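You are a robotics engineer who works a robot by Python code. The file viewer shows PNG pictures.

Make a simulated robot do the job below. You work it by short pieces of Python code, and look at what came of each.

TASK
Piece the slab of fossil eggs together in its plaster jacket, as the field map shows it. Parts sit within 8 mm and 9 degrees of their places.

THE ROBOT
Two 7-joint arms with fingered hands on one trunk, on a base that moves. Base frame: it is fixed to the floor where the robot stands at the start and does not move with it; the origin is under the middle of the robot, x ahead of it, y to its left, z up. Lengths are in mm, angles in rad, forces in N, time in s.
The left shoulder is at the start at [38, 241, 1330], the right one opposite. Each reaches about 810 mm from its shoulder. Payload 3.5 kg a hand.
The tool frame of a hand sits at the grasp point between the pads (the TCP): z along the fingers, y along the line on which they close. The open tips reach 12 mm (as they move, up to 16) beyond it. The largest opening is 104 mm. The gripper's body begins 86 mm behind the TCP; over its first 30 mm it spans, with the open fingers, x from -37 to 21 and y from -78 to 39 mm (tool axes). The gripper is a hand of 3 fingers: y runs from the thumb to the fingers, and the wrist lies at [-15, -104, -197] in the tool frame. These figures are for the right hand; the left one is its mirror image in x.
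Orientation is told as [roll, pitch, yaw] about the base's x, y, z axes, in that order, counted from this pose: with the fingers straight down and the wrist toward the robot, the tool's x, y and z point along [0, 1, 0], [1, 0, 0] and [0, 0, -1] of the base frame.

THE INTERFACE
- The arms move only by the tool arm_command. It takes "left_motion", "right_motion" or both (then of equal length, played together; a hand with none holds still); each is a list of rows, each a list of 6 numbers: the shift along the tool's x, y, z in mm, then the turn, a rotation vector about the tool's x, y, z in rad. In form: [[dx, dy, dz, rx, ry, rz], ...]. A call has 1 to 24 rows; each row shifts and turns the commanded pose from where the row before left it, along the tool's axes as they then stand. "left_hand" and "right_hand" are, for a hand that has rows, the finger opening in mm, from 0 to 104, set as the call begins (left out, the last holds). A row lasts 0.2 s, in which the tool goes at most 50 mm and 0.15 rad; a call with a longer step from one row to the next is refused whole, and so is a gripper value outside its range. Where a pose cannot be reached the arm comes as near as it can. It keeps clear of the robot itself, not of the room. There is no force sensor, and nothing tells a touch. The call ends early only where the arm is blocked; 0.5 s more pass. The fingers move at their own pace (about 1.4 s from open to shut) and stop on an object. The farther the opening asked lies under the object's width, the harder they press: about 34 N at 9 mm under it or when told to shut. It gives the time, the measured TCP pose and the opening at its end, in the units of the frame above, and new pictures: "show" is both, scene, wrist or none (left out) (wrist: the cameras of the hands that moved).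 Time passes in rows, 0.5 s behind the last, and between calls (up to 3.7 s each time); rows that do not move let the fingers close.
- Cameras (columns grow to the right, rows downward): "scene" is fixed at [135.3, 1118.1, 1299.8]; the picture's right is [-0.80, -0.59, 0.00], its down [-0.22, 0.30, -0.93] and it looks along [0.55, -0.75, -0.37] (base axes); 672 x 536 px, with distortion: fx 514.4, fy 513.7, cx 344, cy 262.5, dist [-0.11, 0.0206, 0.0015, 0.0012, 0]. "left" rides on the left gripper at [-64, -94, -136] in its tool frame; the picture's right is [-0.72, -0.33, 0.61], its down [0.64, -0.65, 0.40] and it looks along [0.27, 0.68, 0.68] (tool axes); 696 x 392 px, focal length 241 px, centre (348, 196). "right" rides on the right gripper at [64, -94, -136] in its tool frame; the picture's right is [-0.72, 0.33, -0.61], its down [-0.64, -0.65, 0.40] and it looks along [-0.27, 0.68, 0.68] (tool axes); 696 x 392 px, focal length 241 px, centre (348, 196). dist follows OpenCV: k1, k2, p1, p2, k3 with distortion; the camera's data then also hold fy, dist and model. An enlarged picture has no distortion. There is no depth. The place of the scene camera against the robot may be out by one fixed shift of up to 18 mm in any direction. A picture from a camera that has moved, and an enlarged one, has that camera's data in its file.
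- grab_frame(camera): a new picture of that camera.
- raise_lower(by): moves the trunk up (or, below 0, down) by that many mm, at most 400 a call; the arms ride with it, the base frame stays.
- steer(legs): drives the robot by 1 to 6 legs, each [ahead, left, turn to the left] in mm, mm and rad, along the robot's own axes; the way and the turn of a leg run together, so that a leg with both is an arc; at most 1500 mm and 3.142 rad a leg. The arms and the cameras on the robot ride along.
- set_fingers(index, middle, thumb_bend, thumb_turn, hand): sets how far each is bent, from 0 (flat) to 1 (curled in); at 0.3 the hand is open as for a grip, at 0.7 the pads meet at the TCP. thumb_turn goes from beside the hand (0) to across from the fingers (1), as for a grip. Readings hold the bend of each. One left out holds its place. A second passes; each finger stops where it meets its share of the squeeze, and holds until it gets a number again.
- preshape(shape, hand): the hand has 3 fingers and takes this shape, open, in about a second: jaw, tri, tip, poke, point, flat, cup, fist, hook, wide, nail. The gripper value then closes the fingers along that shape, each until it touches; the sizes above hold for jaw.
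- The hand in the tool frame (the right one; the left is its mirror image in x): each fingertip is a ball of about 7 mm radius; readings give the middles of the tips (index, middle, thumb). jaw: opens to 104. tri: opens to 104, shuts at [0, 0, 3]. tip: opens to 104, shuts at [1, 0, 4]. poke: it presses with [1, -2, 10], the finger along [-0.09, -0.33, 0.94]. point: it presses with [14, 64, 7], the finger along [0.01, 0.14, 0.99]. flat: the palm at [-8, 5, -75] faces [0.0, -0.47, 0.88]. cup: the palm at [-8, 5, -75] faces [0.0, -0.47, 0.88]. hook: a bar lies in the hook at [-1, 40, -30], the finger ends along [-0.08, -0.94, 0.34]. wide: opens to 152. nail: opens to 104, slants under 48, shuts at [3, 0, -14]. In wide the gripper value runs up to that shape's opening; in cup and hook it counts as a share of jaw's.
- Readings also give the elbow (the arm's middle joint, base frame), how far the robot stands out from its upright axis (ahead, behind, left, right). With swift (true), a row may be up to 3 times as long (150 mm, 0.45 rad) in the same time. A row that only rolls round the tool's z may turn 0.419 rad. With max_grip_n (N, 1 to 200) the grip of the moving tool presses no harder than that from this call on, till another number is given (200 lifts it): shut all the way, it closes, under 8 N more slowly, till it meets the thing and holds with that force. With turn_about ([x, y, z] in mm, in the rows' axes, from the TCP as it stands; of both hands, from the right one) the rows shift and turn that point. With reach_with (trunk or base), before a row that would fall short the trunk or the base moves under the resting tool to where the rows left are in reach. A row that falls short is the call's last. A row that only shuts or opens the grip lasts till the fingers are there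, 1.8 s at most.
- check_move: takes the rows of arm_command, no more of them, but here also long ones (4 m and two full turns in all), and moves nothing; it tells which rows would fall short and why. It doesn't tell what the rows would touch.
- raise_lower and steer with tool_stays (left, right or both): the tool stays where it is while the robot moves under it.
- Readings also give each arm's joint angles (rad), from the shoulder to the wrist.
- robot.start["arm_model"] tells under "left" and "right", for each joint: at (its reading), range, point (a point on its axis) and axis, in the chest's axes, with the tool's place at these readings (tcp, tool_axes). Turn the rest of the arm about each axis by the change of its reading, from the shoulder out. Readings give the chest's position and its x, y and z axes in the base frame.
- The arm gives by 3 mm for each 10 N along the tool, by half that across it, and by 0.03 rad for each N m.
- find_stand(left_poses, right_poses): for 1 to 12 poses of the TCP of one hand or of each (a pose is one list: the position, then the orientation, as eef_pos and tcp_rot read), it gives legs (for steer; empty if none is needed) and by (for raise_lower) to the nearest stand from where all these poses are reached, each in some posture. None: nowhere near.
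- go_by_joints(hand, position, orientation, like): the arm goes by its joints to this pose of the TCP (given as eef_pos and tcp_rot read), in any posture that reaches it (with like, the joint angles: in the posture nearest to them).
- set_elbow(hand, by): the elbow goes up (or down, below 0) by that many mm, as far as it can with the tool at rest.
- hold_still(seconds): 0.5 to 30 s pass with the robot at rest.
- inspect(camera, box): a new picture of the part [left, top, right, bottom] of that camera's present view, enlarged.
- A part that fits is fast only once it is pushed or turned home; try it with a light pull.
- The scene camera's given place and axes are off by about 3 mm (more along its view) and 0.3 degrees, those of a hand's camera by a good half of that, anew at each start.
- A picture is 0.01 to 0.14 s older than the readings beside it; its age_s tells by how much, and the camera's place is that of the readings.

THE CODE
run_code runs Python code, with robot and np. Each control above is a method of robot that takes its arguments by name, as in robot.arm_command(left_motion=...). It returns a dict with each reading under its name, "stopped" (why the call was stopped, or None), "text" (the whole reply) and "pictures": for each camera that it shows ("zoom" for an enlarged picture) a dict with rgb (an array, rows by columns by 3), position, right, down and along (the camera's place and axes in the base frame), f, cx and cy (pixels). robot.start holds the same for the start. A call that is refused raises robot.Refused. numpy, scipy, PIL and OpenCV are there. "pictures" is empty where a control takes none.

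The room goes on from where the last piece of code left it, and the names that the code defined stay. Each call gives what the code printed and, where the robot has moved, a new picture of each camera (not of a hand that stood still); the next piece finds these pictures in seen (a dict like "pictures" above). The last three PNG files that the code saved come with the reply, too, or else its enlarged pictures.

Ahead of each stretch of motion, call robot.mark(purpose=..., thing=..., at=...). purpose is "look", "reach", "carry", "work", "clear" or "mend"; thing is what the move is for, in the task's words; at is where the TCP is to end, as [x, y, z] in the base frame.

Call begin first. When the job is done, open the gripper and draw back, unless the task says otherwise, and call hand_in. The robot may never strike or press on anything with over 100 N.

Request:
begin()

```text
The code runs in /workdir/runs/start0.
time_s: 0.0
left_eef_pos: [394.9, 112.3, 1067.9]
left_tcp_rot: [0.0, -0.002, 0.0]
left_grip_width: 103.6
left_shape: jaw
left_bend: [0.3, 0.3, 0.3, 0.97]
left_fingertips: [[-6.1, 58.5, 3.2], [10.4, 58.7, 4.1], [-0.1, -58.5, 2.2]]
left_joint angles: [0.363, 0.07, -0.511, 2.325, -0.112, -1.998, 0.459]
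left_elbow: [153.4, 246.5, 1054.1]
right_eef_pos: [390.1, -227.3, 1067.0]
right_tcp_rot: [0.0, 0.0, 0.0]
right_grip_width: 103.6
right_shape: jaw
right_bend: [0.3, 0.3, 0.3, 0.97]
right_fingertips: [[6.2, 57.8, 3.1], [-11.0, 58.7, 3.6], [0.0, -59.2, 1.9]]
right_joint angles: [0.248, 0.262, -0.113, 2.428, 0.199, -1.937, 0.291]
right_elbow: [120.8, -314.3, 1049.2]
trunk travel left (down, up): [-426.0, 328.0]
robot x, y, heading: [-0.7, 3.3, 0.001]
stands out: [470.0, 240.0, 316.0, 374.0]
chest position: [16.5, 0.4, 1331.2]
chest axes: [[0.9988, 0.0, -0.0492], [0.0, 1.0, 0.0], [0.0492, 0.0, 0.9988]]
at 0 s; pictures: scene, right, left
```

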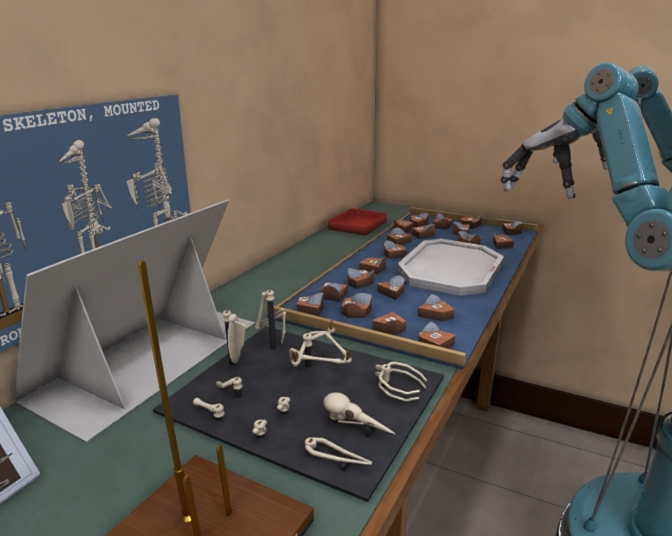

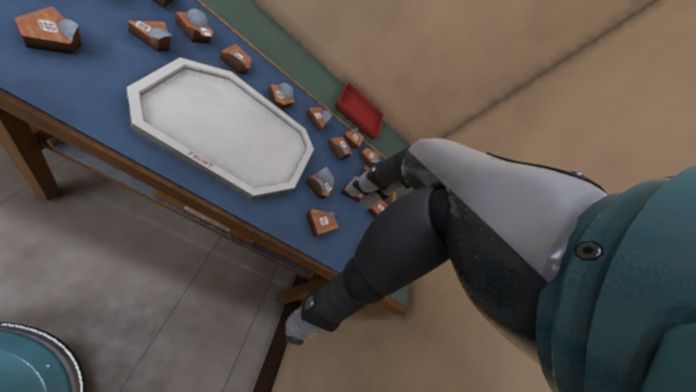

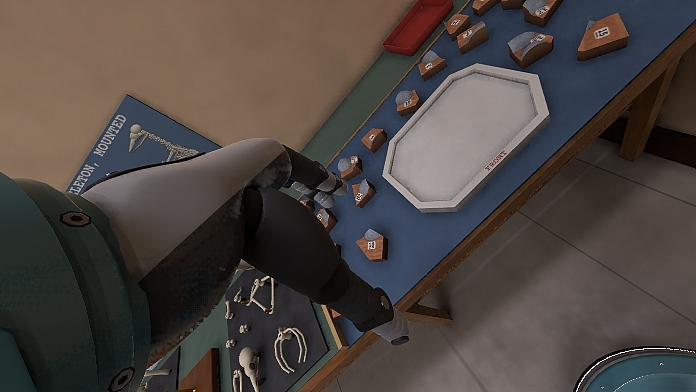

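```python
import json
from PIL import Image
print(robot.start.keys())
for k,v in robot.start['pictures'].items():
    print(k,{a:(b if a!='rgb' else b.shape) for a,b in v.items()})
print(robot.start['arm_model'])
r=robot.inspect(camera='scene',box=[270,180,560,380])
print(r['text'])
r=robot.inspect(camera='scene',box=[0,80,280,460])
```

```text
dict_keys(['stopped', 'text', 'time_s', 'left_eef_pos', 'left_tcp_rot', 'left_grip_width', 'left_shape', 'left_bend', 'left_fingertips', 'left_joint angles', 'left_elbow', 'right_eef_pos', 'right_tcp_rot', 'right_grip_width', 'right_shape', 'right_bend', 'right_fingertips', 'right_joint angles', 'right_elbow', 'trunk travel left (down, up)', 'robot x, y, heading', 'stands out', 'chest position', 'chest axes', 'pictures', 'arm_model'])
scene {'position': array([ 135.3, 1118.1, 1299.8]), 'right': array([-0.8041, -0.5944,  0.    ]), 'down': array([-0.2224,  0.3009, -0.9273]), 'along': array([ 0.5512, -0.7457, -0.3742]), 'f': 514.4, 'cx': 344.0, 'cy': 262.5, 'fy': 513.7, 'dist': array([-0.11  ,  0.0206,  0.0015,  0.0012,  0.    ]), 'model': 'radial', 'age_s': 0.088, 'rgb': (536, 672, 3)}
right {'position': array([ 297.1, -164.9, 1202.9]), 'right': array([ 0.3264, -0.719 ,  0.6136]), 'down': array([-0.6521, -0.6413, -0.4044]), 'along': array([ 0.6842, -0.2682, -0.6782]), 'f': 240.6, 'cx': 348.0, 'cy': 196.0, 'age_s': 0.086, 'rgb': (392, 696, 3)}
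left {'position': array([ 300.7,   46.4, 1204.1]), 'right': array([-0.3269, -0.7196, -0.6126]), 'down': array([-0.6533,  0.6404, -0.4037]), 'along': array([ 0.6829,  0.2682, -0.6795]), 'f': 240.6, 'cx': 348.0, 'cy': 196.0, 'age_s': 0.091, 'rgb': (392, 696, 3)}
{'left': {'at': [0.36373, 0.06912, -0.51051, 2.32391, -0.11222, -1.99875, 0.45867], 'range': [[-1.15192, 2.96706], [-0.40143, 2.56563], [-2.56563, 2.56563], [0.03491, 2.51327], [-2.86234, 2.86234], [-2.00713, 2.00713], [-3.00197, 3.00197]], 'point': [[20.0, 173.5, 0.0], [20.0, 240.5, 0.0], [52.1, 246.8, -84.4], [150.8, 247.3, -273.2], [206.7, 203.3, -212.3], [275.0, 127.0, -53.1], [310.2, 127.0, -95.3]], 'axis': [[0.0, -1.0, 0.0], [0.9346, 0.0, 0.3558], [-0.3549, -0.069, 0.9323], [-0.4353, -0.8704, -0.2301], [-0.3608, 0.4029, -0.8411], [-0.3401, -0.8966, -0.2835], [-0.6404, 0.0, 0.7681]], 'slides': [False, False, False, False, False, False, False], 'tcp': [389.0, 111.9, -244.9], 'tool_axes': [[0.0, 1.0, 0.0], [0.9988, 0.0, 0.0492], [0.0492, 0.0, -0.9988]]}, 'right': {'at': [0.24731, 0.26267, -0.11362, 2.42758, 0.19809, -1.93784, 0.29077], 'range': [[-1.15192, 2.96706], [-0.40143, 2.56563], [-2.56563, 2.56563], [0.03491, 2.51327], [-2.86234, 2.86234], [-2.00713, 2.00713], [-3.00197, 3.00197]], 'point': [[20.0, -173.5, 0.0], [20.0, -240.5, 0.0], [41.4, -264.0, -84.7], [119.2, -315.7, -276.2], [185.4, -294.3, -213.6], [271.9, -243.6, -53.0], [307.1, -243.6, -95.3]], 'axis': [[0.0, -1.0, 0.0], [-0.9696, 0.0, -0.2448], [0.2364, -0.2596, -0.9363], [0.0468, -0.9595, 0.2778], [0.4568, 0.2679, 0.8483], [0.2208, -0.9579, 0.1836], [0.6404, 0.0003, -0.7681]], 'slides': [False, False, False, False, False, False, False], 'tcp': [385.9, -228.4, -244.9], 'tool_axes': [[-0.0005, 1.0, 0.0], [0.9988, 0.0005, 0.0492], [0.0492, 0.0, -0.9988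]]}}
2.27 times; it has an f, cx and cy of its own
at 0 s; pictures: 002_zoom.png, 003_zoom.png
```

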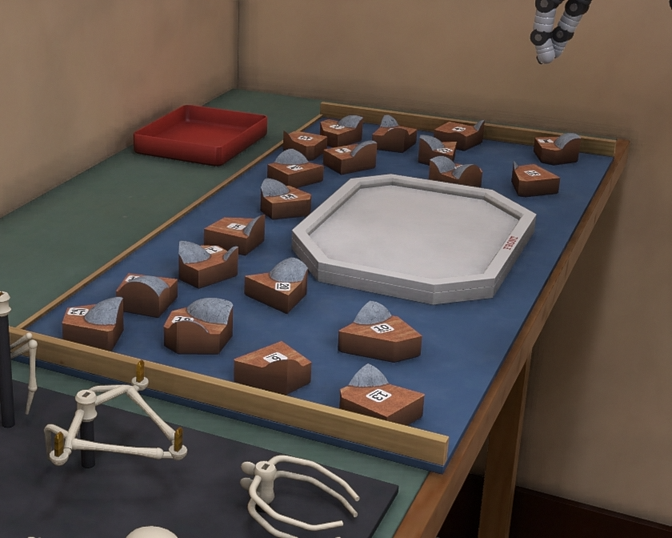

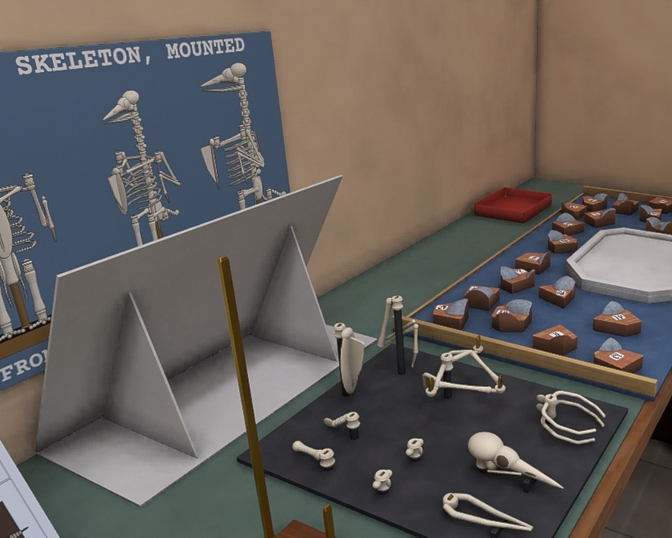

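```python
r=robot.inspect(camera='left',box=[340,0,660,240])
r=robot.inspect(camera='right',box=[0,0,400,250])
r=robot.inspect(camera='left',box=[0,60,380,392])
```

```text
at 0 s; pictures: 004_zoom.png, 005_zoom.png, 006_zoom.png
```

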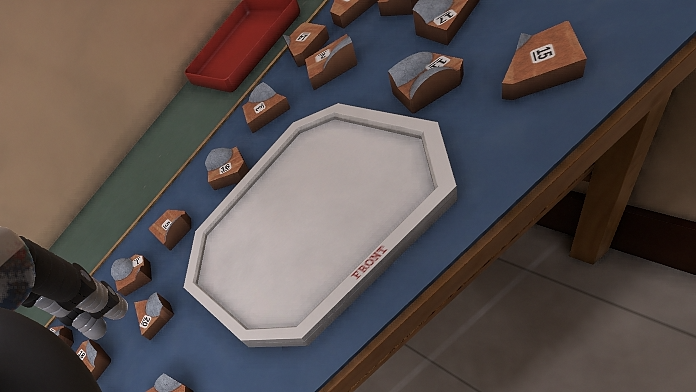

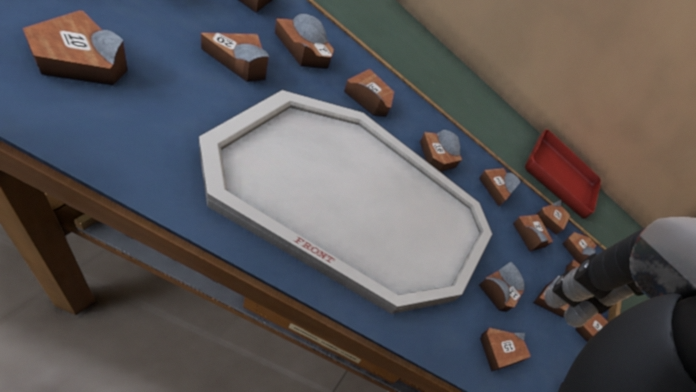

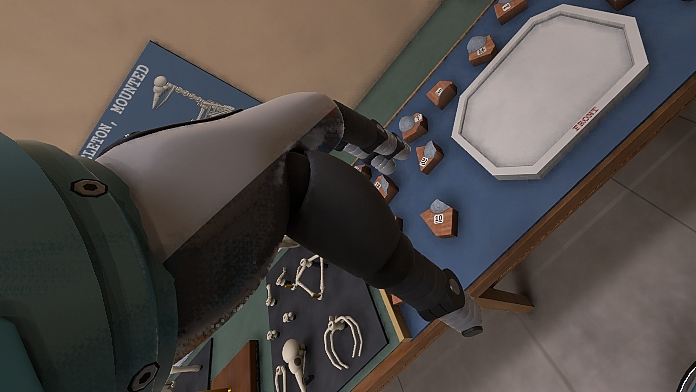

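```python
import cv2
def ray(p,u,v):
    if 'dist' in p and p.get('dist') is not None:
        K=np.array([[p['f'],0,p['cx']],[0,p.get('fy',p['f']),p['cy']],[0,0,1.]])
        x,y=cv2.undistortPoints(np.array([[[u,v]]],float),K,np.array(p['dist'],float))[0,0]
    else:
        x=(u-p['cx'])/p['f']; y=(v-p['cy'])/p.get('fy',p['f'])
    d=np.array(p['along'])+x*np.array(p['right'])+y*np.array(p['down'])
    return np.array(p['position'],float),d/np.linalg.norm(d)
def onz(p,u,v,z):
    o,d=ray(p,u,v); return o+d*(z-o[2])/d[2]
def proj(p,P):
    P=np.atleast_2d(np.array(P,float))-np.array(p['position'])
    z=P@np.array(p['along']); x=P@np.array(p['right'])/z; y=P@np.array(p['down'])/z
    if 'dist' in p and p.get('dist') is not None:
        k1,k2,p1,p2,k3=p['dist']; r2=x*x+y*y; f=1+k1*r2+k2*r2*r2+k3*r2**3
        x,y=x*f+2*p1*x*y+p2*(r2+2*x*x), y*f+p1*(r2+2*y*y)+2*p2*x*y
    return np.stack([p['f']*x+p['cx'],p.get('fy',p['f'])*y+p['cy']],-1)
def tri(obs):
    A=np.zeros((3,3));b=np.zeros(3);rs=[]
    for p,u,v in obs:
        o,d=ray(p,u,v);M=np.eye(3)-np.outer(d,d);A+=M;b+=M@o;rs.append((o,M))
    X=np.linalg.solve(A,b)
    return X,[float(np.linalg.norm(M@(X-o))) for o,M in rs]
P0=robot.start['pictures']
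np.set_printoptions(precision=1,suppress=True)
# jacket outer top corners
print(tri([(P0['left'],549.5,113),(P0['right'],251,190)]))
print(tri([(P0['left'],383,172.5),(P0['right'],181,58)]))
print(tri([(P0['left'],538,75),(P0['right'],296,183)]))
r=robot.inspect(camera='scene',box=[0,390,150,536])
r=robot.inspect(camera='scene',box=[0,180,260,450])
```

```text
(array([ 525.6, -149.7,  832.9]), [1.1524042174748996, 1.1524042174749602])
(array([666. ,  99.4, 819.6]), [2.4415552437618833, 2.4415552437617647])
(array([ 604.2, -202. ,  823.4]), [3.851857998932309, 3.85185799893248])
at 0 s; pictures: 007_zoom.png, 008_zoom.png
```

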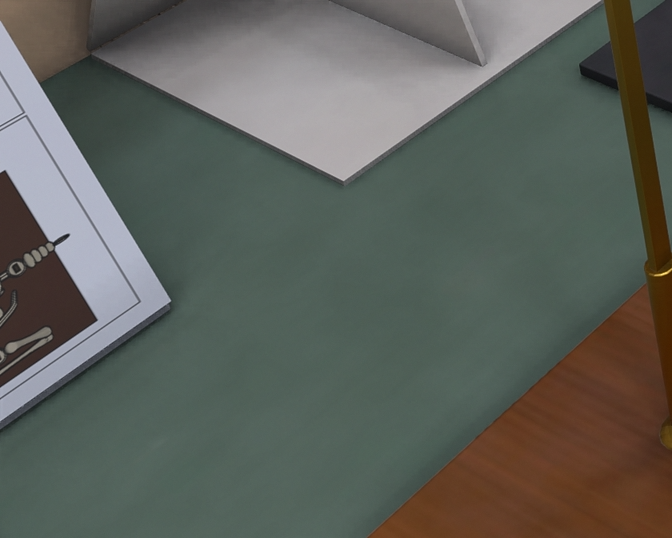

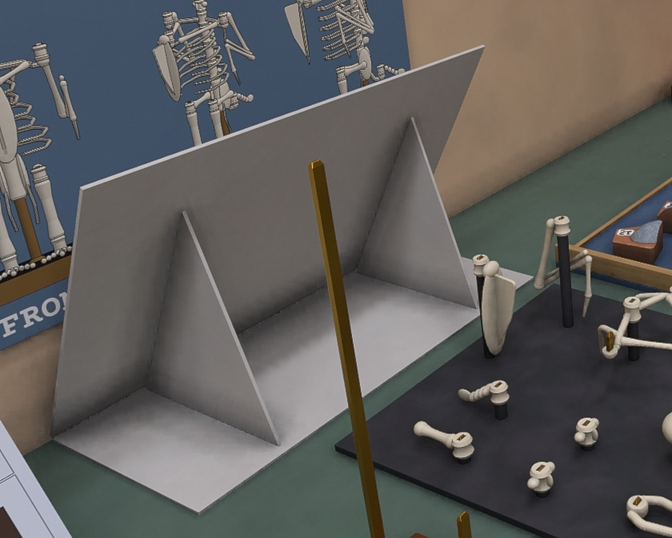

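```python
S=P0['scene']
for n,(u,v) in dict(easel_a=(20,400),easel_b=(77,435),easel_b2=(87,440),c=(252,322),mat1=(466,360),mat2=(541,228),mat3=(408,210),mat4=(277,310),red=(357,228),wall=(375,203),blk=(368,500),blk2=(444,375),blk3=(153,410),card=(38,470)).items():
    print(n,onz(S,u,v,800))
for z in (950,1000,1030,1060):
    print(z,onz(S,29,273,z),onz(S,229,201,z))
```

```text
easel_a [940.5 909.4 800. ]
easel_b [785.9 890.8 800. ]
easel_b2 [764.2 886.8 800. ]
c [829.8 492.1 800. ]
mat1 [421.9 365.9 800. ]
mat2 [ 543.3 -486.6  800. ]
mat3 [ 983.5 -405.2  800. ]
mat4 [825.7 422.8 800. ]
red [1010.  -133.4  800. ]
wall [1126.2 -412.9  800. ]
blk [386.3 729.4 800. ]
blk2 [432.8 431.  800. ]
blk3 [747.4 785.2 800. ]
card [760.6 961.5 800. ]
950 [1079.2  799.1  950. ] [1148.4  253.5  950. ]
1000 [ 944.3  844.7 1000. ] [1003.5  377.1 1000. ]
1030 [ 863.4  872.1 1030. ] [ 916.7  451.3 1030. ]
1060 [ 782.4  899.4 1060. ] [ 829.8  525.4 1060. ]
at 0 s; pictures: none, as the robot has not moved
```

```python
for n,(u,v) in dict(f1=(497,404),f2=(560,417),f3=(640,437),leg=(484,409)).items():
    print(n,onz(S,u,v,0))
o,d=ray(S,375,100);print(o,d*1000)
o,d=ray(S,375,200);print(o,d*1000)
for n,(u,v) in dict(e1=(20,400),e2=(230,280),e3=(300,240),e4=(372,203)).items():
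    print(n,onz(S,u,v,800))
R0=P0['right'];L0=P0['left']
for n,(u,v) in dict(c1=(440,138),c2=(660,2)).items():
    o,d=ray(R0,u,v);print(n,o,d*1000)
r=robot.inspect(camera='scene',box=[330,150,672,536])
r=robot.inspect(camera='right',box=[0,80,420,392])
r=robot.inspect(camera='left',box=[0,0,420,240])
```

```text
f1 [ 639.8 -607.3    0. ]
f2 [ 402.2 -671.     0. ]
f3 [ 112.1 -723.3    0. ]
leg [ 670.7 -546.2    0. ]
[ 135.3 1118.1 1299.8] [ 545.3 -835.1  -73.3]
[ 135.3 1118.1 1299.8] [ 525.  -810.9 -258.7]
e1 [940.5 909.4 800. ]
e2 [1025.4  375.8  800. ]
e3 [1079.2   57.1  800. ]
e4 [1135.  -406.4  800. ]
c1 [ 297.1 -164.9 1202.9] [ 880.4 -354.1 -315.4]
c2 [ 297.1 -164.9 1202.9] [ 894.8 -374.5  243. ]
at 0 s; pictures: 009_zoom.png, 010_zoom.png, 011_zoom.png
```

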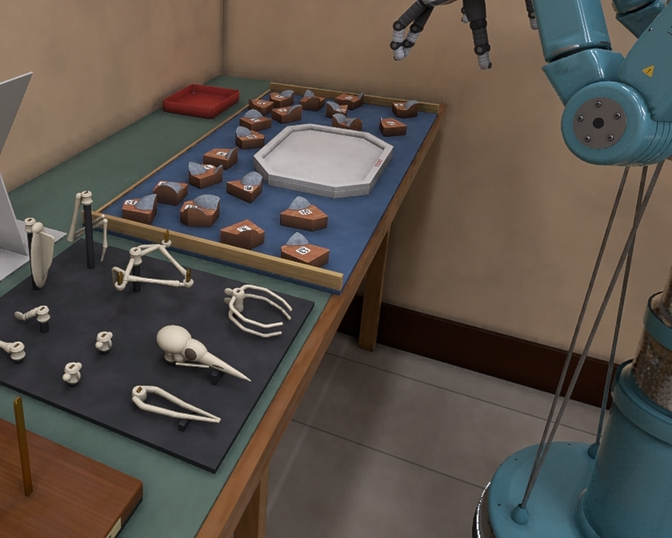

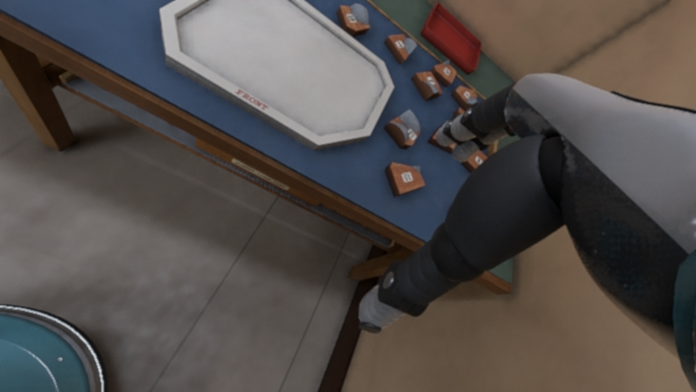

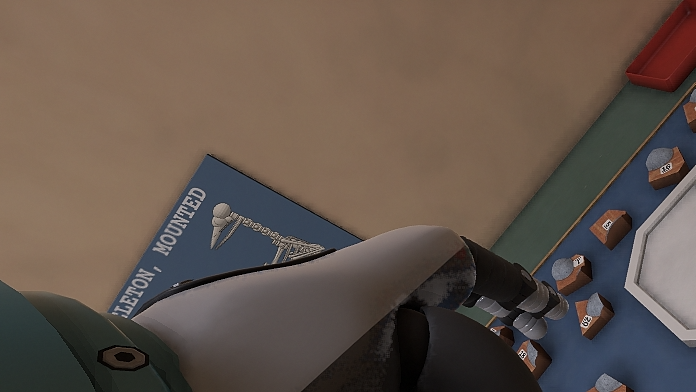

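```python
r=robot.inspect(camera='right',box=[120,150,300,270])
r=robot.inspect(camera='scene',box=[0,250,170,450]); Z=r['pictures']['zoom']
r=robot.inspect(camera='scene',box=[130,180,300,380]); Z2=r['pictures']['zoom']
print({a:(b if a!='rgb' else b.shape) for a,b in Z.items()})
```

```text
{'position': array([ 135.3, 1118.1, 1299.8]), 'right': array([-0.8, -0.6,  0. ]), 'down': array([-0.2,  0.3, -0.9]), 'along': array([ 0.6, -0.7, -0.4]), 'f': 1293.9, 'cx': 944.2, 'cy': 34.1, 'age_s': 0.088, 'rgb': (538, 672, 3)}
at 0 s; pictures: 012_zoom.png, 013_zoom.png, 014_zoom.png
```

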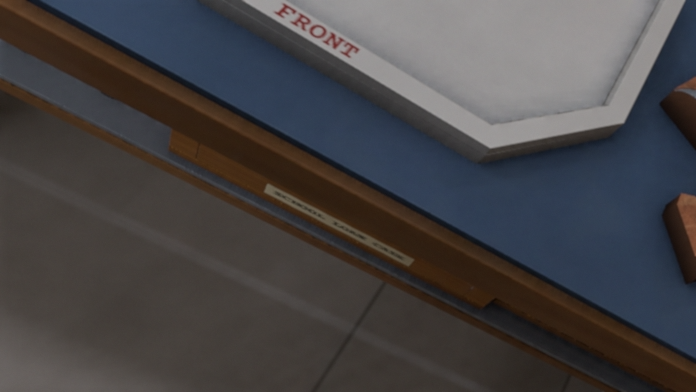

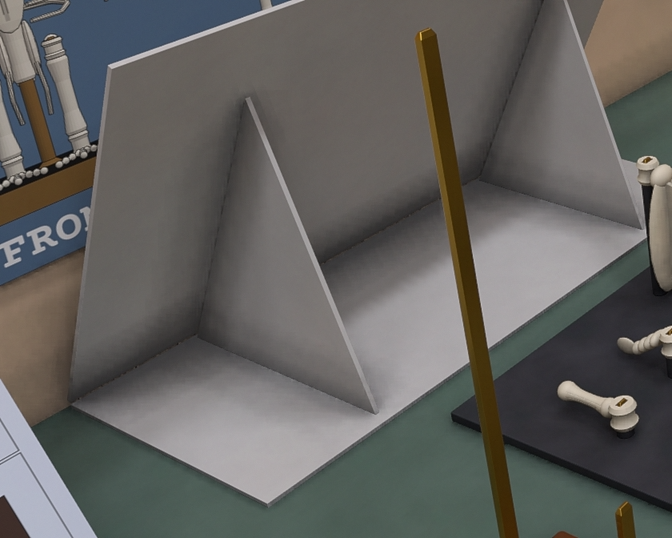

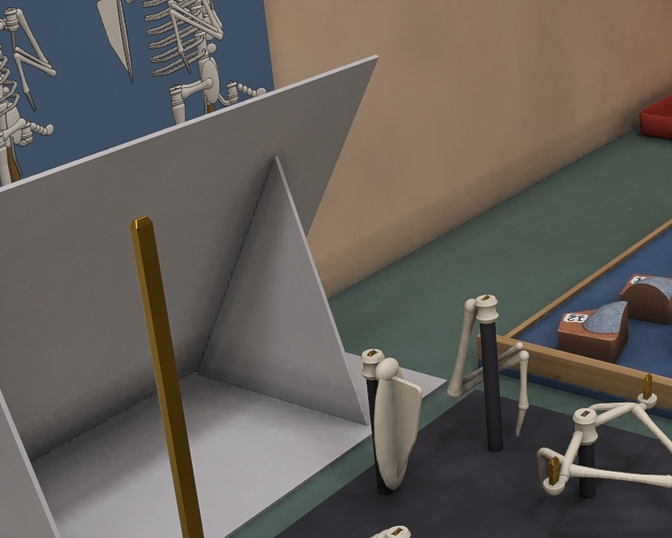

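```python
zt=800
A=onz(Z,72,404,zt);B=onz(Z,269,504,zt);C=onz(Z2,446,381,zt)
I1=onz(Z,197,335,zt);O1=onz(Z,376,413,zt);I2=onz(Z2,197,373,zt);O2=onz(Z2,368,425,zt)
print(A,B,C,I1,O1,I2,O2)
def onplane(p,u,v,P,n):
    o,d=ray(p,u,v);return o+d*((P-o)@n)/(d@n)
e=(I2-I1);e/=np.linalg.norm(e);print(e*100)
print('apex',onplane(Z,248,97,I1,e),onplane(Z2,277,157,I2,e))
print('top left',onplane(Z,110,66,A,e),'top right',onplane(Z2,377,56,C,e))
```

```text
[940.3 915.6 800. ] [761.  888.8 800. ] [822.9 491.6 800. ] [952.  836.4 800. ] [784.8 811.2 800. ] [987.5 597.3 800. ] [820.6 571.5 800. ]
[ 14.7 -98.9   0. ]
apex [840.9 819.9 995.8] [877.  580.9 995.5]
top left [ 803.2  895.3 1050.6] top right [ 862.8  497.5 1051. ]
at 0 s; pictures: none, as the robot has not moved
```

```python
import os,pickle
def survey(cam,box,zoom=5.0):
    W,H=(672,536) if cam=='scene' else (696,392)
    w,h=W/zoom,H/zoom
    nx=max(1,int(np.ceil((box[2]-box[0]-w)/(w*0.9)))+1);ny=max(1,int(np.ceil((box[3]-box[1]-h)/(h*0.9)))+1)
    out=[]
    for y in np.linspace(box[1],max(box[1],box[3]-h),ny):
        for x in np.linspace(box[0],max(box[0],box[2]-w),nx):
            out.append(robot.inspect(camera=cam,box=[int(x),int(y),min(W,int(x+w)),min(H,int(y+h))])['pictures']['zoom'])
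    return out
# table frame: u along depth, v to the left
th0=np.arctan2(0.145,0.989)
def rect(tiles,org,ex,ey,w,h,res):
    # image columns along ex, rows along ey, from org
    X,Y=np.meshgrid(np.arange(int(w/res))*res,np.arange(int(h/res))*res)
    P=np.array(org)+X[...,None]*np.array(ex)+Y[...,None]*np.array(ey)
    acc=np.zeros(X.shape+(3,));wt=np.zeros(X.shape)
    for t in tiles:
        Pf=P.reshape(-1,3)
        uv=proj(t,Pf).reshape(X.shape+(2,)).astype(np.float32)
        front=((Pf-t['position'])@t['along']).reshape(X.shape)>10
        H,W=t['rgb'].shape[:2]
        m=np.minimum(np.minimum(uv[...,0],W-1-uv[...,0]),np.minimum(uv[...,1],H-1-uv[...,1]))
        m=np.clip(m,0,40)*front
        if m.max()<=0: continue
        im=cv2.remap(np.ascontiguousarray(t['rgb']),uv[...,0]-0.5,uv[...,1]-0.5,cv2.INTER_LINEAR,borderMode=cv2.BORDER_REPLICATE)
        acc+=im*m[...,None];wt+=m
    return (acc/np.maximum(wt,1e-6)[...,None]).astype(np.uint8)
TL0=survey('left',[290,0,696,340]);TR0=survey('right',[0,0,420,260]);TS0=survey('scene',[270,195,550,370],6)
print(len(TL0),len(TR0),len(TS0))
ea=np.array([np.cos(th0),np.sin(th0),0]);eb=np.array([-np.sin(th0),np.cos(th0),0])
def top(tiles,z,res=0.7,a=(440,920),b=(-600,340)):
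    org=ea*a[1]+eb*b[1]+[0,0,z]
    return rect(tiles,org,-eb,-ea,b[1]-b[0],a[1]-a[0],res)
Image.fromarray(top(TL0,830)).save('tl.png');Image.fromarray(top(TR0,830)).save('tr.png');Image.fromarray(top(TS0,830)).save('ts.png')
```

```text
20 16 9
at 0 s; pictures: tl.png, tr.png, ts.png
```

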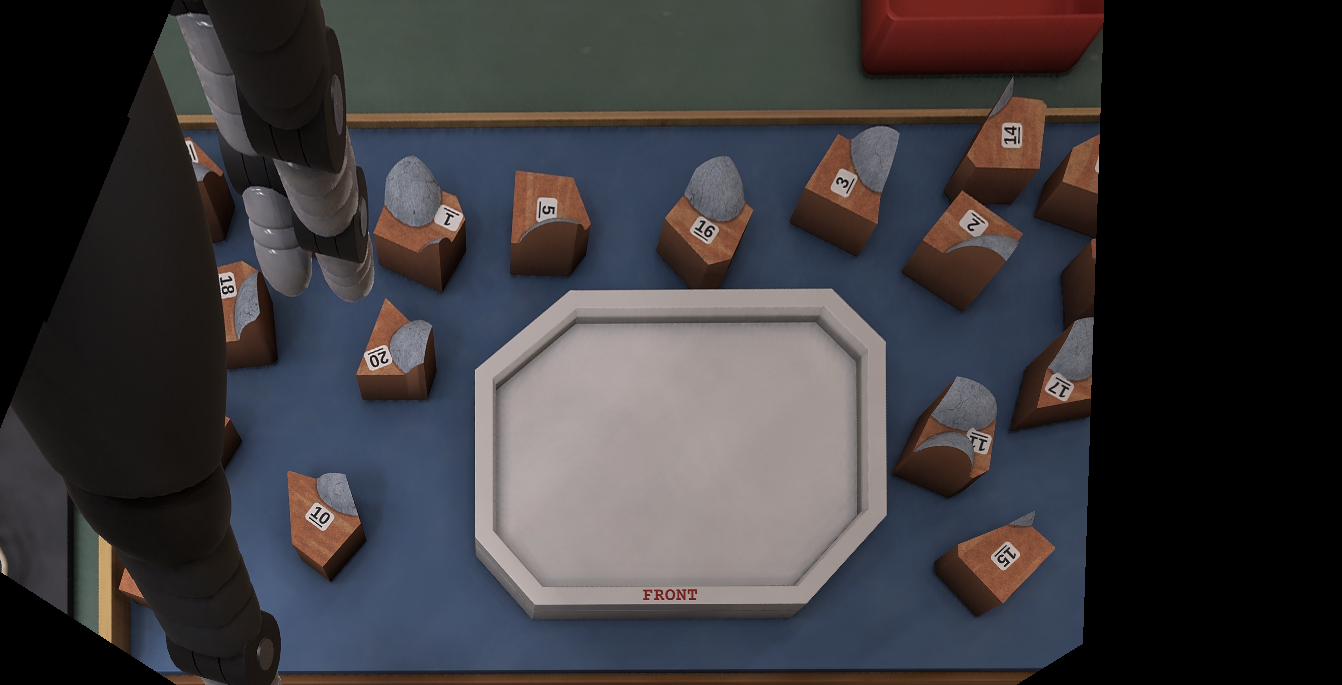

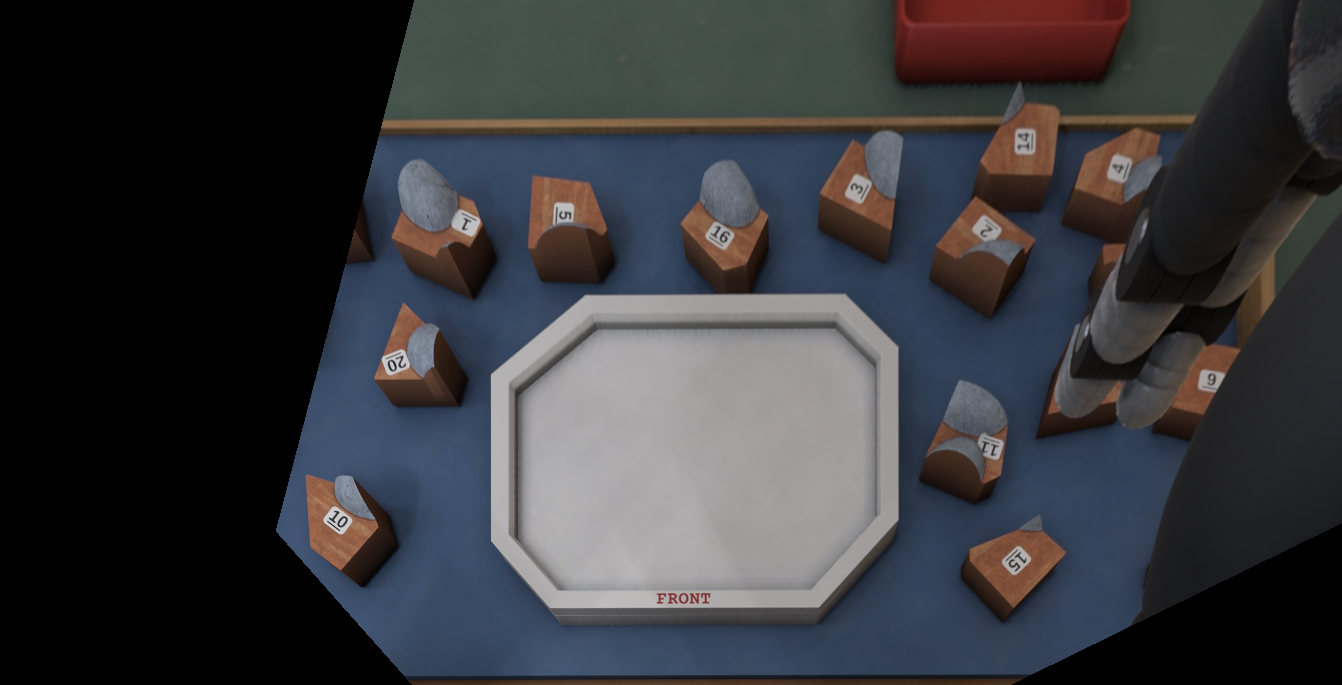

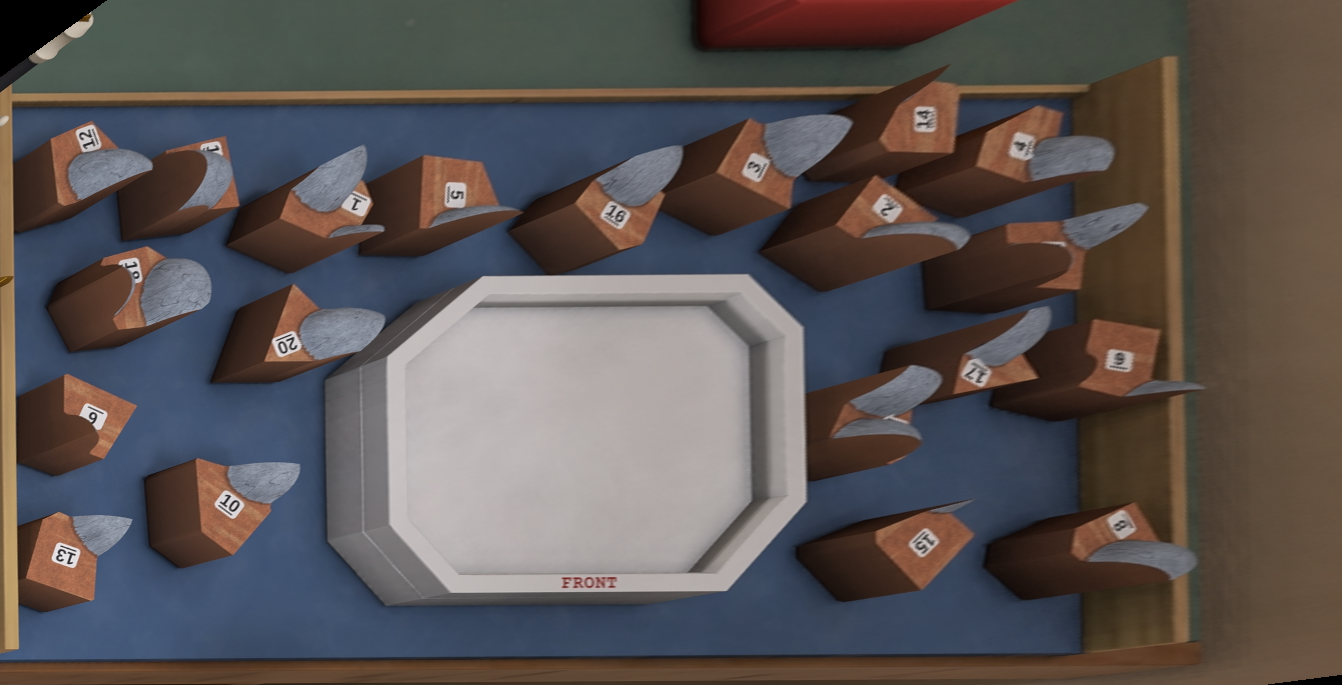

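```python
def topP(px,py,z,res=0.7,a=(440,920),b=(-600,340)):
    return ea*(a[1]-py*res)+eb*(b[1]-px*res)+np.array([0,0,z])
def tri_rays(rs):
    A=np.zeros((3,3));b=np.zeros(3)
    Ms=[]
    for o,P in rs:
        d=(P-o)/np.linalg.norm(P-o);M=np.eye(3)-np.outer(d,d);A+=M;b+=M@o;Ms.append((o,M))
    X=np.linalg.solve(A,b);return X,np.array([np.linalg.norm(M@(X-o)) for o,M in Ms])
def T(X): return np.array([X@ea,X@eb,X[2]])
pts=dict(rimTL=((571,291),(586,295),(483,277)),rimTR=((832,289),(845,294),(750,275)),rimL1=((476,370),(491,374),(388,355)),rimR2=((886,514),(898,519),(806,501)),rimBL=((534,605),(550,608),(449,592)),rimBR=((807,604),(819,607),(727,591)),
 l10=((320,515),(337,519),(229,503)),l15=((1005,556),(1016,560),(923,542)),l16=((705,229),(720,235),(615,215)),l5=((547,208),(564,213),(455,194)),l14=((1012,135),(1025,141),(925,119)),l20=((377,358),(396,362),(286,344)),
 floorTR=((817,322),(836,328),None),floorTL=((578,323),(597,329),None),b5=((511,274),(541,282),(359,254)),b20=((362,399),(396,406),(211,382)),b15=((978,616),(1002,621),(838,601)),b2=((962,310),(991,316),(820,291)))
for n,(l,r,s) in pts.items():
    rs=[(L0['position'],topP(*l,830)),(R0['position'],topP(*r,830))]
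    X,e=tri_rays(rs)
    o=[n,T(X),e]
    if s: 
        X2,e2=tri_rays(rs+[(S['position'],topP(*s,830))]);o+=[T(X2),e2]
    print(*o)
```

```text
rimTL [737.6 -62.9 810.2] [0.4 0.4] [749.2 -61.9 801.5] [2.8 2.6 2.3]
rimTR [ 736.7 -253.8  812. ] [0.6 0.6] [ 749.6 -257.5  802.3] [3.3 2.9 2.6]
rimL1 [679.2   7.1 810.3] [0.4 0.4] [690.2   9.8 801.5] [3.  3.  3.2]
rimR2 [ 570.9 -292.6  812.9] [0.8 0.8] [ 580.7 -297.5  802.7] [3.7 3.4 4. ]
rimBL [507.3 -35.8 808.8] [0.1 0.1] [513.4 -34.6 802.1] [3.  2.7 4.3]
rimBR [ 505.1 -234.5  813.9] [0.3 0.3] [ 513.4 -237.8  803.6] [4.  3.2 4.5]
l10 [574.3 122.8 807.7] [0.4 0.4] [580.9 126.7 801.3] [2.2 2.4 3.2]
l15 [ 539.6 -378.4  814.3] [0.6 0.6] [ 550.3 -387.1  801.8] [4.4 3.5 4.6]
l16 [ 783.4 -161.7  809.5] [0.8 0.8] [ 796.6 -163.   800.3] [3.  2.9 2.2]
l5 [802.  -45.5 807.4] [0.5 0.5] [812.8 -44.4 800.2] [2.3 2.2 1.8]
l14 [ 850.8 -386.6  811. ] [0.7 0.7] [ 868.4 -394.6  799.9] [3.5 3.  2.2]
l20 [693.7  81.1 804.8] [0.2 0.2] [699.9  83.4 800.5] [1.7 1.9 2.6]
floorTR [ 721.3 -248.1  803.5] [0.7 0.7]
floorTL [719.5 -69.  804.4] [0.7 0.7]
b5 [774.3 -19.8 788.4] [0.7 0.7] [787.5 -17.7 778.7] [2.9 3.  2.6]
b20 [683.1  97.3 782.3] [0.4 0.4] [687.6  99.  779.4] [1.4 1.8 2.7]
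b15 [ 505.  -375.4  796.5] [0.3 0.3] [ 515.8 -385.4  780.9] [5.1 3.5 4.6]
b2 [ 746.4 -370.   788.9] [0.3 0.3] [ 759.5 -376.7  778.5] [3.2 2.5 2.3]
at 0 s; pictures: none, as the robot has not moved
```

```python
from PIL import ImageDraw
def crop(tiles,a,b,z,size=110,res=0.25):
    org=ea*(a+size/2)+eb*(b+size/2)+[0,0,z]
    return rect(tiles,org,-eb,-ea,size,size,res)
def s2t(px,py,z=801):
    o=S['position'];P=topP(px,py,830);d=P-o;X=o+d*(z-o[2])/d[2];return T(X)
lab_s={12:(89,138),'a':(211,148),1:(356,204),5:(455,194),16:(615,215),3:(756,165),14:(925,119),4:(1022,146),2:(886,207),'b':(1050,245),17:(975,373),'c':(1119,360),11:(895,418),15:(923,542),8:(1122,523),18:(131,268),20:(286,344),'d':(93,415),10:(229,503),13:(66,555)}
for k,v in lab_s.items(): print(k,s2t(*v))
def top2(tiles,z): return top(tiles,z,0.6,(460,930),(-600,330))
Image.fromarray(top2(TS0,801)).save('ts.png');Image.fromarray(top2(TL0,801)).save('tl.png');Image.fromarray(top2(TR0,801)).save('tr.png')
```

```text
12 [856.  227.8 801. ]
a [848.5 137.1 801. ]
1 [806.9  29.3 801. ]
5 [814.3 -44.2 801. ]
16 [ 798.7 -163.2  801. ]
3 [ 835.9 -268.   801. ]
14 [ 870.1 -393.6  801. ]
4 [ 850.  -465.6  801. ]
2 [ 804.7 -364.6  801. ]
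b [ 776.4 -486.5  801. ]
17 [ 681.3 -430.7  801. ]
c [ 691.  -537.7  801. ]
11 [ 647.9 -371.3  801. ]
15 [ 555.7 -392.1  801. ]
8 [ 569.8 -540.   801. ]
18 [759.3 196.6 801. ]
20 [702.9  81.4 801. ]
d [650.1 224.8 801. ]
10 [584.7 123.7 801. ]
13 [546.  244.9 801. ]
at 0 s; pictures: ts.png, tl.png, tr.png
```

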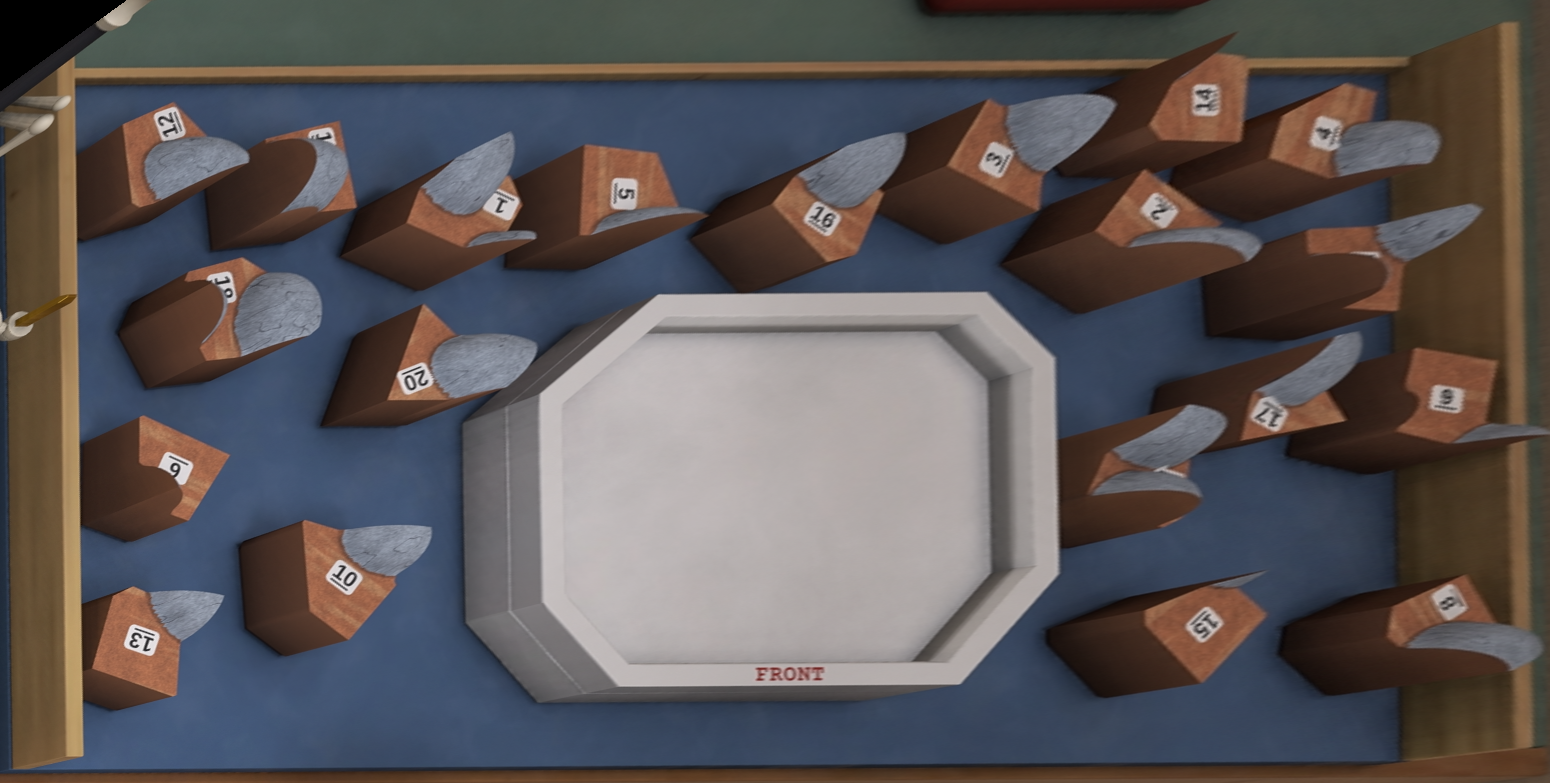

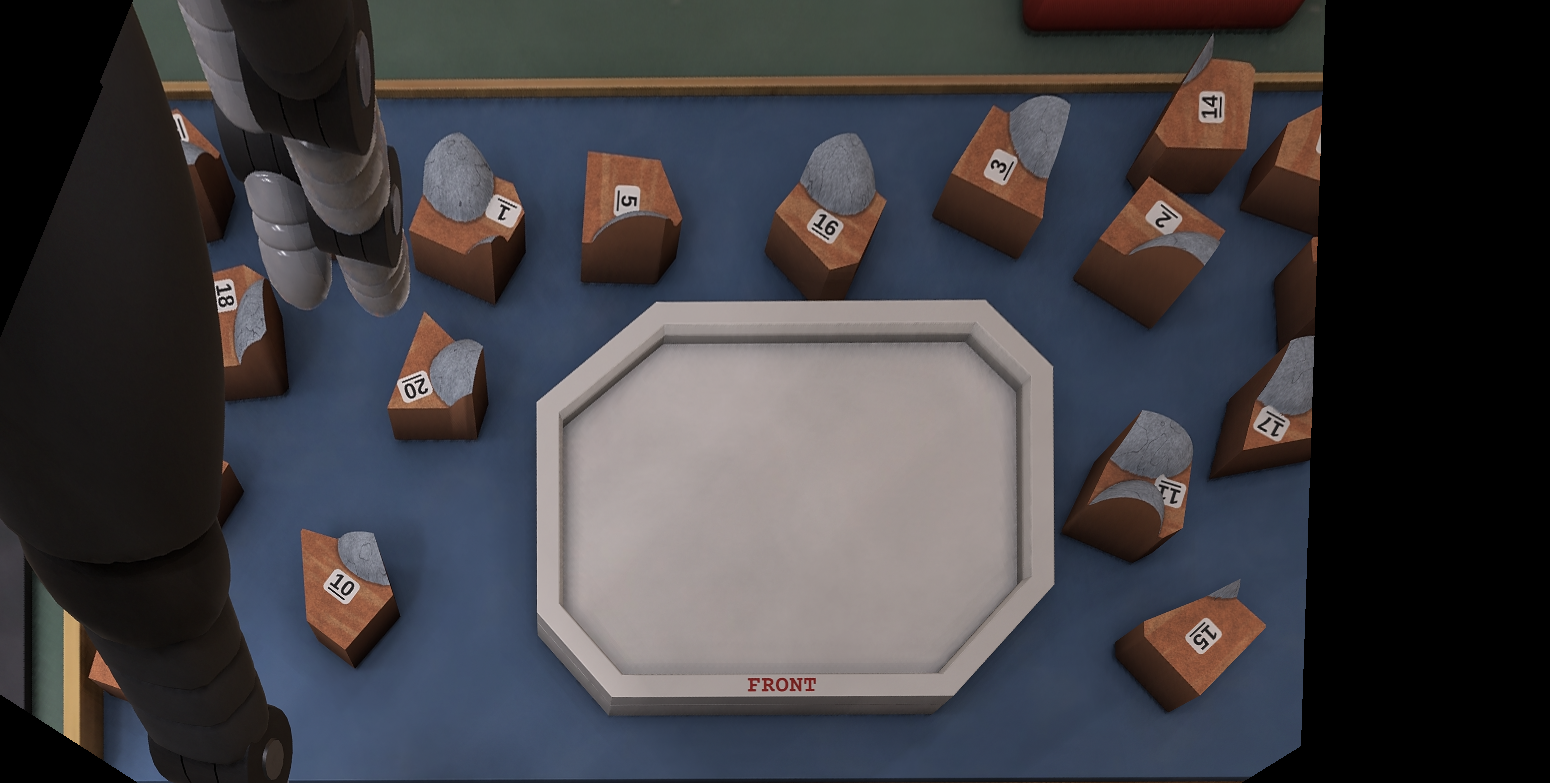

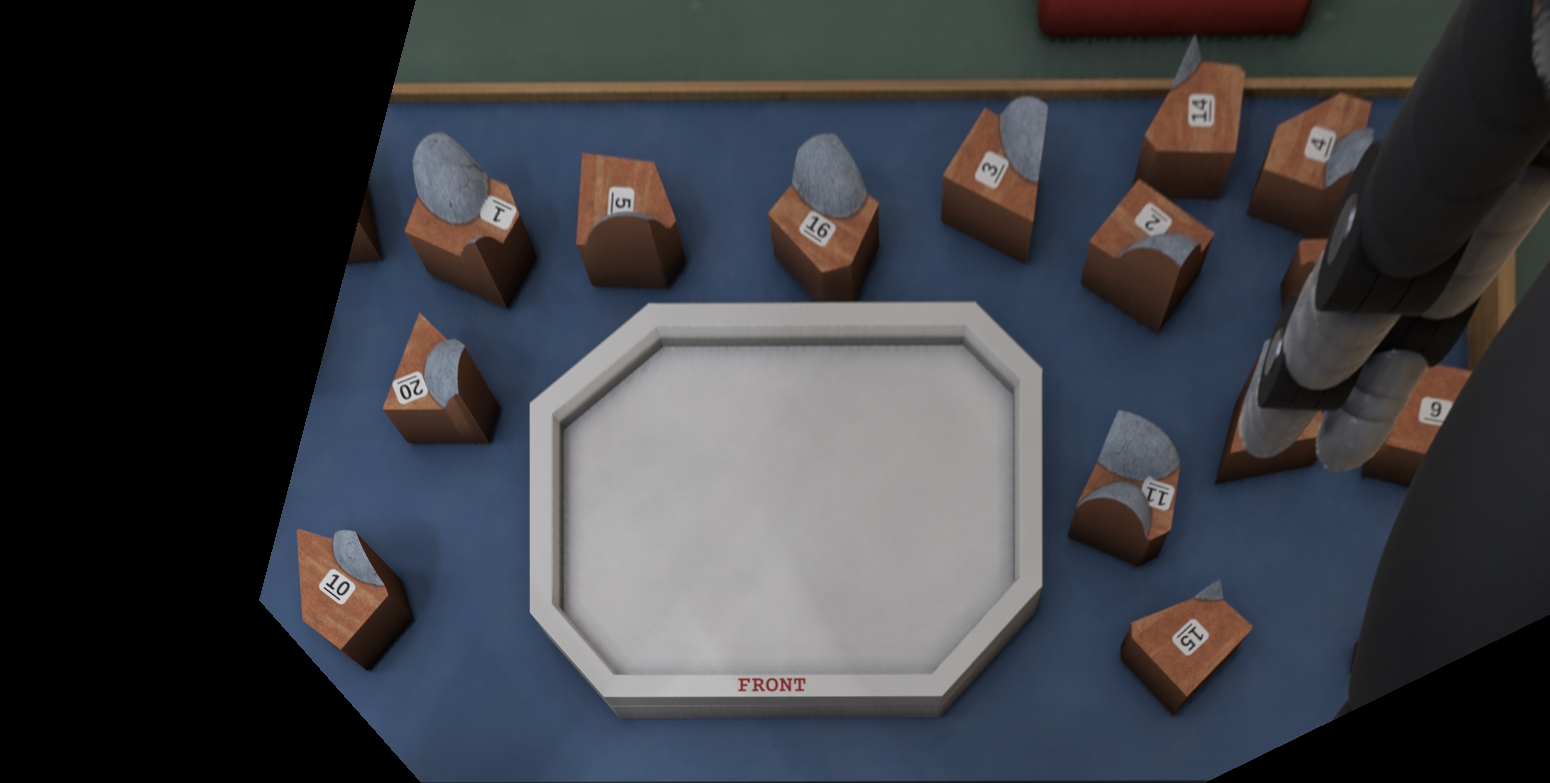

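```python
import time
from scipy.optimize import least_squares
from scipy.spatial.transform import Rotation as Rot
def p2(px,py): return np.array([930-py*0.6,330-px*0.6])
labS={12:(169,125),1:(501,206),5:(624,194),16:(822,218),3:(996,159),14:(1205,100),4:(1326,133),2:(1159,210),17:(1268,412),'c':(1446,399),15:(1204,625),8:(1447,603),20:(415,378),10:(345,577),13:(141,640)}
labL={1:(504,211),5:(627,200),16:(825,227),3:(1000,166),14:(1212,107),2:(1163,216),17:(1271,423),15:(1203,636),20:(414,386),10:(341,586)}
labR={1:(498,212),5:(621,201),16:(817,229),3:(991,169),14:(1201,110),4:(1320,144),2:(1153,220),15:(1190,637),20:(409,388),10:(336,586)}
def gray(im):
    g=cv2.cvtColor(im,cv2.COLOR_RGB2GRAY).astype(np.float32);return g
def match(tA,pA,tB,pB,z=801,size=24,res=0.15,sr=3):
    A=gray(crop(tA,*pA,z,size,res));B=gray(crop(tB,*pB,z,size+2*sr,res))
    A=cv2.GaussianBlur(A,(0,0),3);B=cv2.GaussianBlur(B,(0,0),3)
    m=cv2.matchTemplate(B,A,cv2.TM_CCOEFF_NORMED);_,mx,_,(i,j)=cv2.minMaxLoc(m)
    return np.array(pB)+[sr-j*res,sr-i*res],mx
def W(ab,z): return ea*ab[0]+eb*ab[1]+np.array([0,0,z])
obs=[] # view, point name, world point on the nominal ray
for k in labL:
    pL=p2(*labL[k]);obs.append(('L0',f'lab{k}',W(pL,801)))
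    for v,tl,lab in (('R0',TR0,labR),('S',TS0,labS)):
        if k in lab:
            q,mx=match(TL0,pL,tl,p2(*lab[k]),size=18);print(k,v,q-p2(*lab[k]),round(mx,2),q-pL)
            obs.append((v,f'lab{k}',W(q,801)))
```

```text
1 R0 [-0.5 -0.4] 0.95 [-1.1  3.1]
1 S [ 1.4 -0.3] 0.91 [4.4 1.5]
5 R0 [-0.3  0. ] 0.84 [-0.9  3.6]
5 S [ 0.8 -0.1] 0.88 [4.4 1.7]
16 R0 [-0.1 -0.2] 0.93 [-1.3  4.7]
16 S [-0.9 -0.2] 0.93 [4.5 1.7]
3 R0 [ 0.1 -0.1] 0.93 [-1.6  5.2]
3 S [0.1 0.1] 0.93 [4.4 2.5]
14 R0 [-0.1 -0.4] 0.9 [-1.9  6.1]
14 S [ 0.  -0.8] 0.87 [4.2 3.4]
2 R0 [0.6 0.3] 0.88 [-1.8  6.3]
2 S [1.  0.1] 0.89 [4.6 2.5]
17 S [-0.9 -0.6] 0.92 [5.7 1.2]
15 R0 [-0.1  0. ] 0.95 [-0.8  7.8]
15 S [0.1 0.1] 0.93 [ 6.7 -0.5]
20 R0 [ 0.6 -0.2] 0.96 [-0.6  2.8]
20 S [0.1 0.6] 0.98 [ 5. -0.]
10 R0 [ 0.  -0.3] 0.98 [0.  2.7]
10 S [0.1 0.8] 0.98 [ 5.5 -1.7]
at 0 s; pictures: none, as the robot has not moved
```

```python
rim_clicks={'L0':[(657,302),(986,300),(1053,367),(1054,584),(953,696),(611,696),(537,616),(537,402)],
'R0':[(649,304),(976,302),(1042,369),(1042,586),(942,697),(604,697),(530,612),(530,403)],
'S':[(658,295),(989,292),(1055,357),(1059,573),(961,684),(619,686),(538,603),(539,393)]}
for v,c in rim_clicks.items():
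    for i,q in enumerate(c): obs.append((v,f'rim{i}',W(p2(*q),801)))
bot={'b5a':dict(L0=(581,282),R0=(592,287),S=(507,267)),'b5b':dict(L0=(658,283),R0=(669,288),S=(583,269)),'b1':dict(L0=(494,303),R0=(507,307),S=(419,291)),'b20a':dict(L0=(395,439),R0=(407,443),S=(321,426)),
'b10':dict(L0=(355,667),R0=(369,670),S=(283,656)),'b3':dict(L0=(1017,259),R0=(1027,263),S=(943,244)),'b2':dict(L0=(1150,328),R0=(1159,331),S=(1080,313)),'b2a':dict(L0=(1074,279),R0=(1082,283),S=(1002,265)),'b15':dict(L0=(1167,712),R0=(1175,715),S=(1103,697)),'b15a':dict(L0=(1115,651),R0=(1120,654),S=(1047,636))}
for n,d in bot.items():
    for v,q in d.items(): obs.append((v,n,W(p2(*q),801)))
V0={'L0':L0,'R0':R0,'S':S}
names=sorted({o[1] for o in obs})
def unpack(x):
    return {v:x[6*i:6*i+6] for i,v in enumerate(V0)},x[18:21],x[21:].reshape(-1,2)
def res(x):
    c,z,P=unpack(x);r=[]
    for v,n,Q in obs:
        o=V0[v]['position'];d=Rot.from_rotvec(c[v][3:]/1000).apply(Q-o);o=o+c[v][:3]
        zz=z[0] if n[:3]=='lab' else z[1] if n[:3]=='rim' else z[2]
        X=o+d*(zz-o[2])/d[2];e=(X[:2]-P[names.index(n)])
        r+=list(e/(0.3 if n[:3]=='lab' else 0.7))
    for v in V0:
        r+=list(c[v][:3]/(8 if v=='S' else 2))+list(c[v][3:]/(4 if v=='S' else 2.5))
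    return np.array(r)
x0=np.r_[np.zeros(18),801,801,780,np.array([[o[2][:2] for o in obs if o[1]==n][0] for n in names]).ravel()]
s=least_squares(res,x0);c0,z0,Pxy=unpack(s.x)
print(c0,z0,np.sqrt(np.mean(s.fun**2)),np.sqrt(np.diag(np.linalg.inv(s.jac.T@s.jac)))[:21])
def adj(t,c):
    t=dict(t);R=Rot.from_rotvec(np.array(c[3:])/1000)
    t['position']=t['position']+c[:3]
    for k in('right','down','along'): t[k]=R.apply(np.array(t[k]))
    return t
TL=[adj(t,c0['L0']) for t in TL0];TR=[adj(t,c0['R0']) for t in TR0];TS=[adj(t,c0['S']) for t in TS0]
for i in range(8): print(T(np.r_[Pxy[names.index(f'rim{i}')],0]))
Image.fromarray(top2(TS,z0[0])).save('ts.png');Image.fromarray(top2(TL,z0[0])).save('tl.png');Image.fromarray(top2(TR,z0[0])).save('tr.png')
```

```text
{'L0': array([ 0.1,  1.4, -1.8,  2.7, -1.8, -0.5]), 'R0': array([ 0.2, -1. ,  1.7,  1.8,  1.2,  1. ]), 'S': array([-4.3, -7.1,  1. ,  2.6, -4.2, -2.9])} [805.7 806.6 784.7] 0.5691150527379367 [1.4 1.5 1.5 1.3 1.2 1.6 1.4 1.7 1.5 1.3 1.3 1.7 2.8 7.1 2.1 0.6 0.5 1.8
 2.9 2.9 3. ]
[742.4 -60.7   0. ]
[ 743.2 -255.2    0. ]
[ 703.7 -294.2    0. ]
[ 575.3 -294.5    0. ]
[ 509.5 -235.3    0. ]
[509.5 -34.    0. ]
[558.6  11.    0. ]
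[683.8  10.2   0. ]
at 0 s; pictures: ts.png, tl.png, tr.png
```

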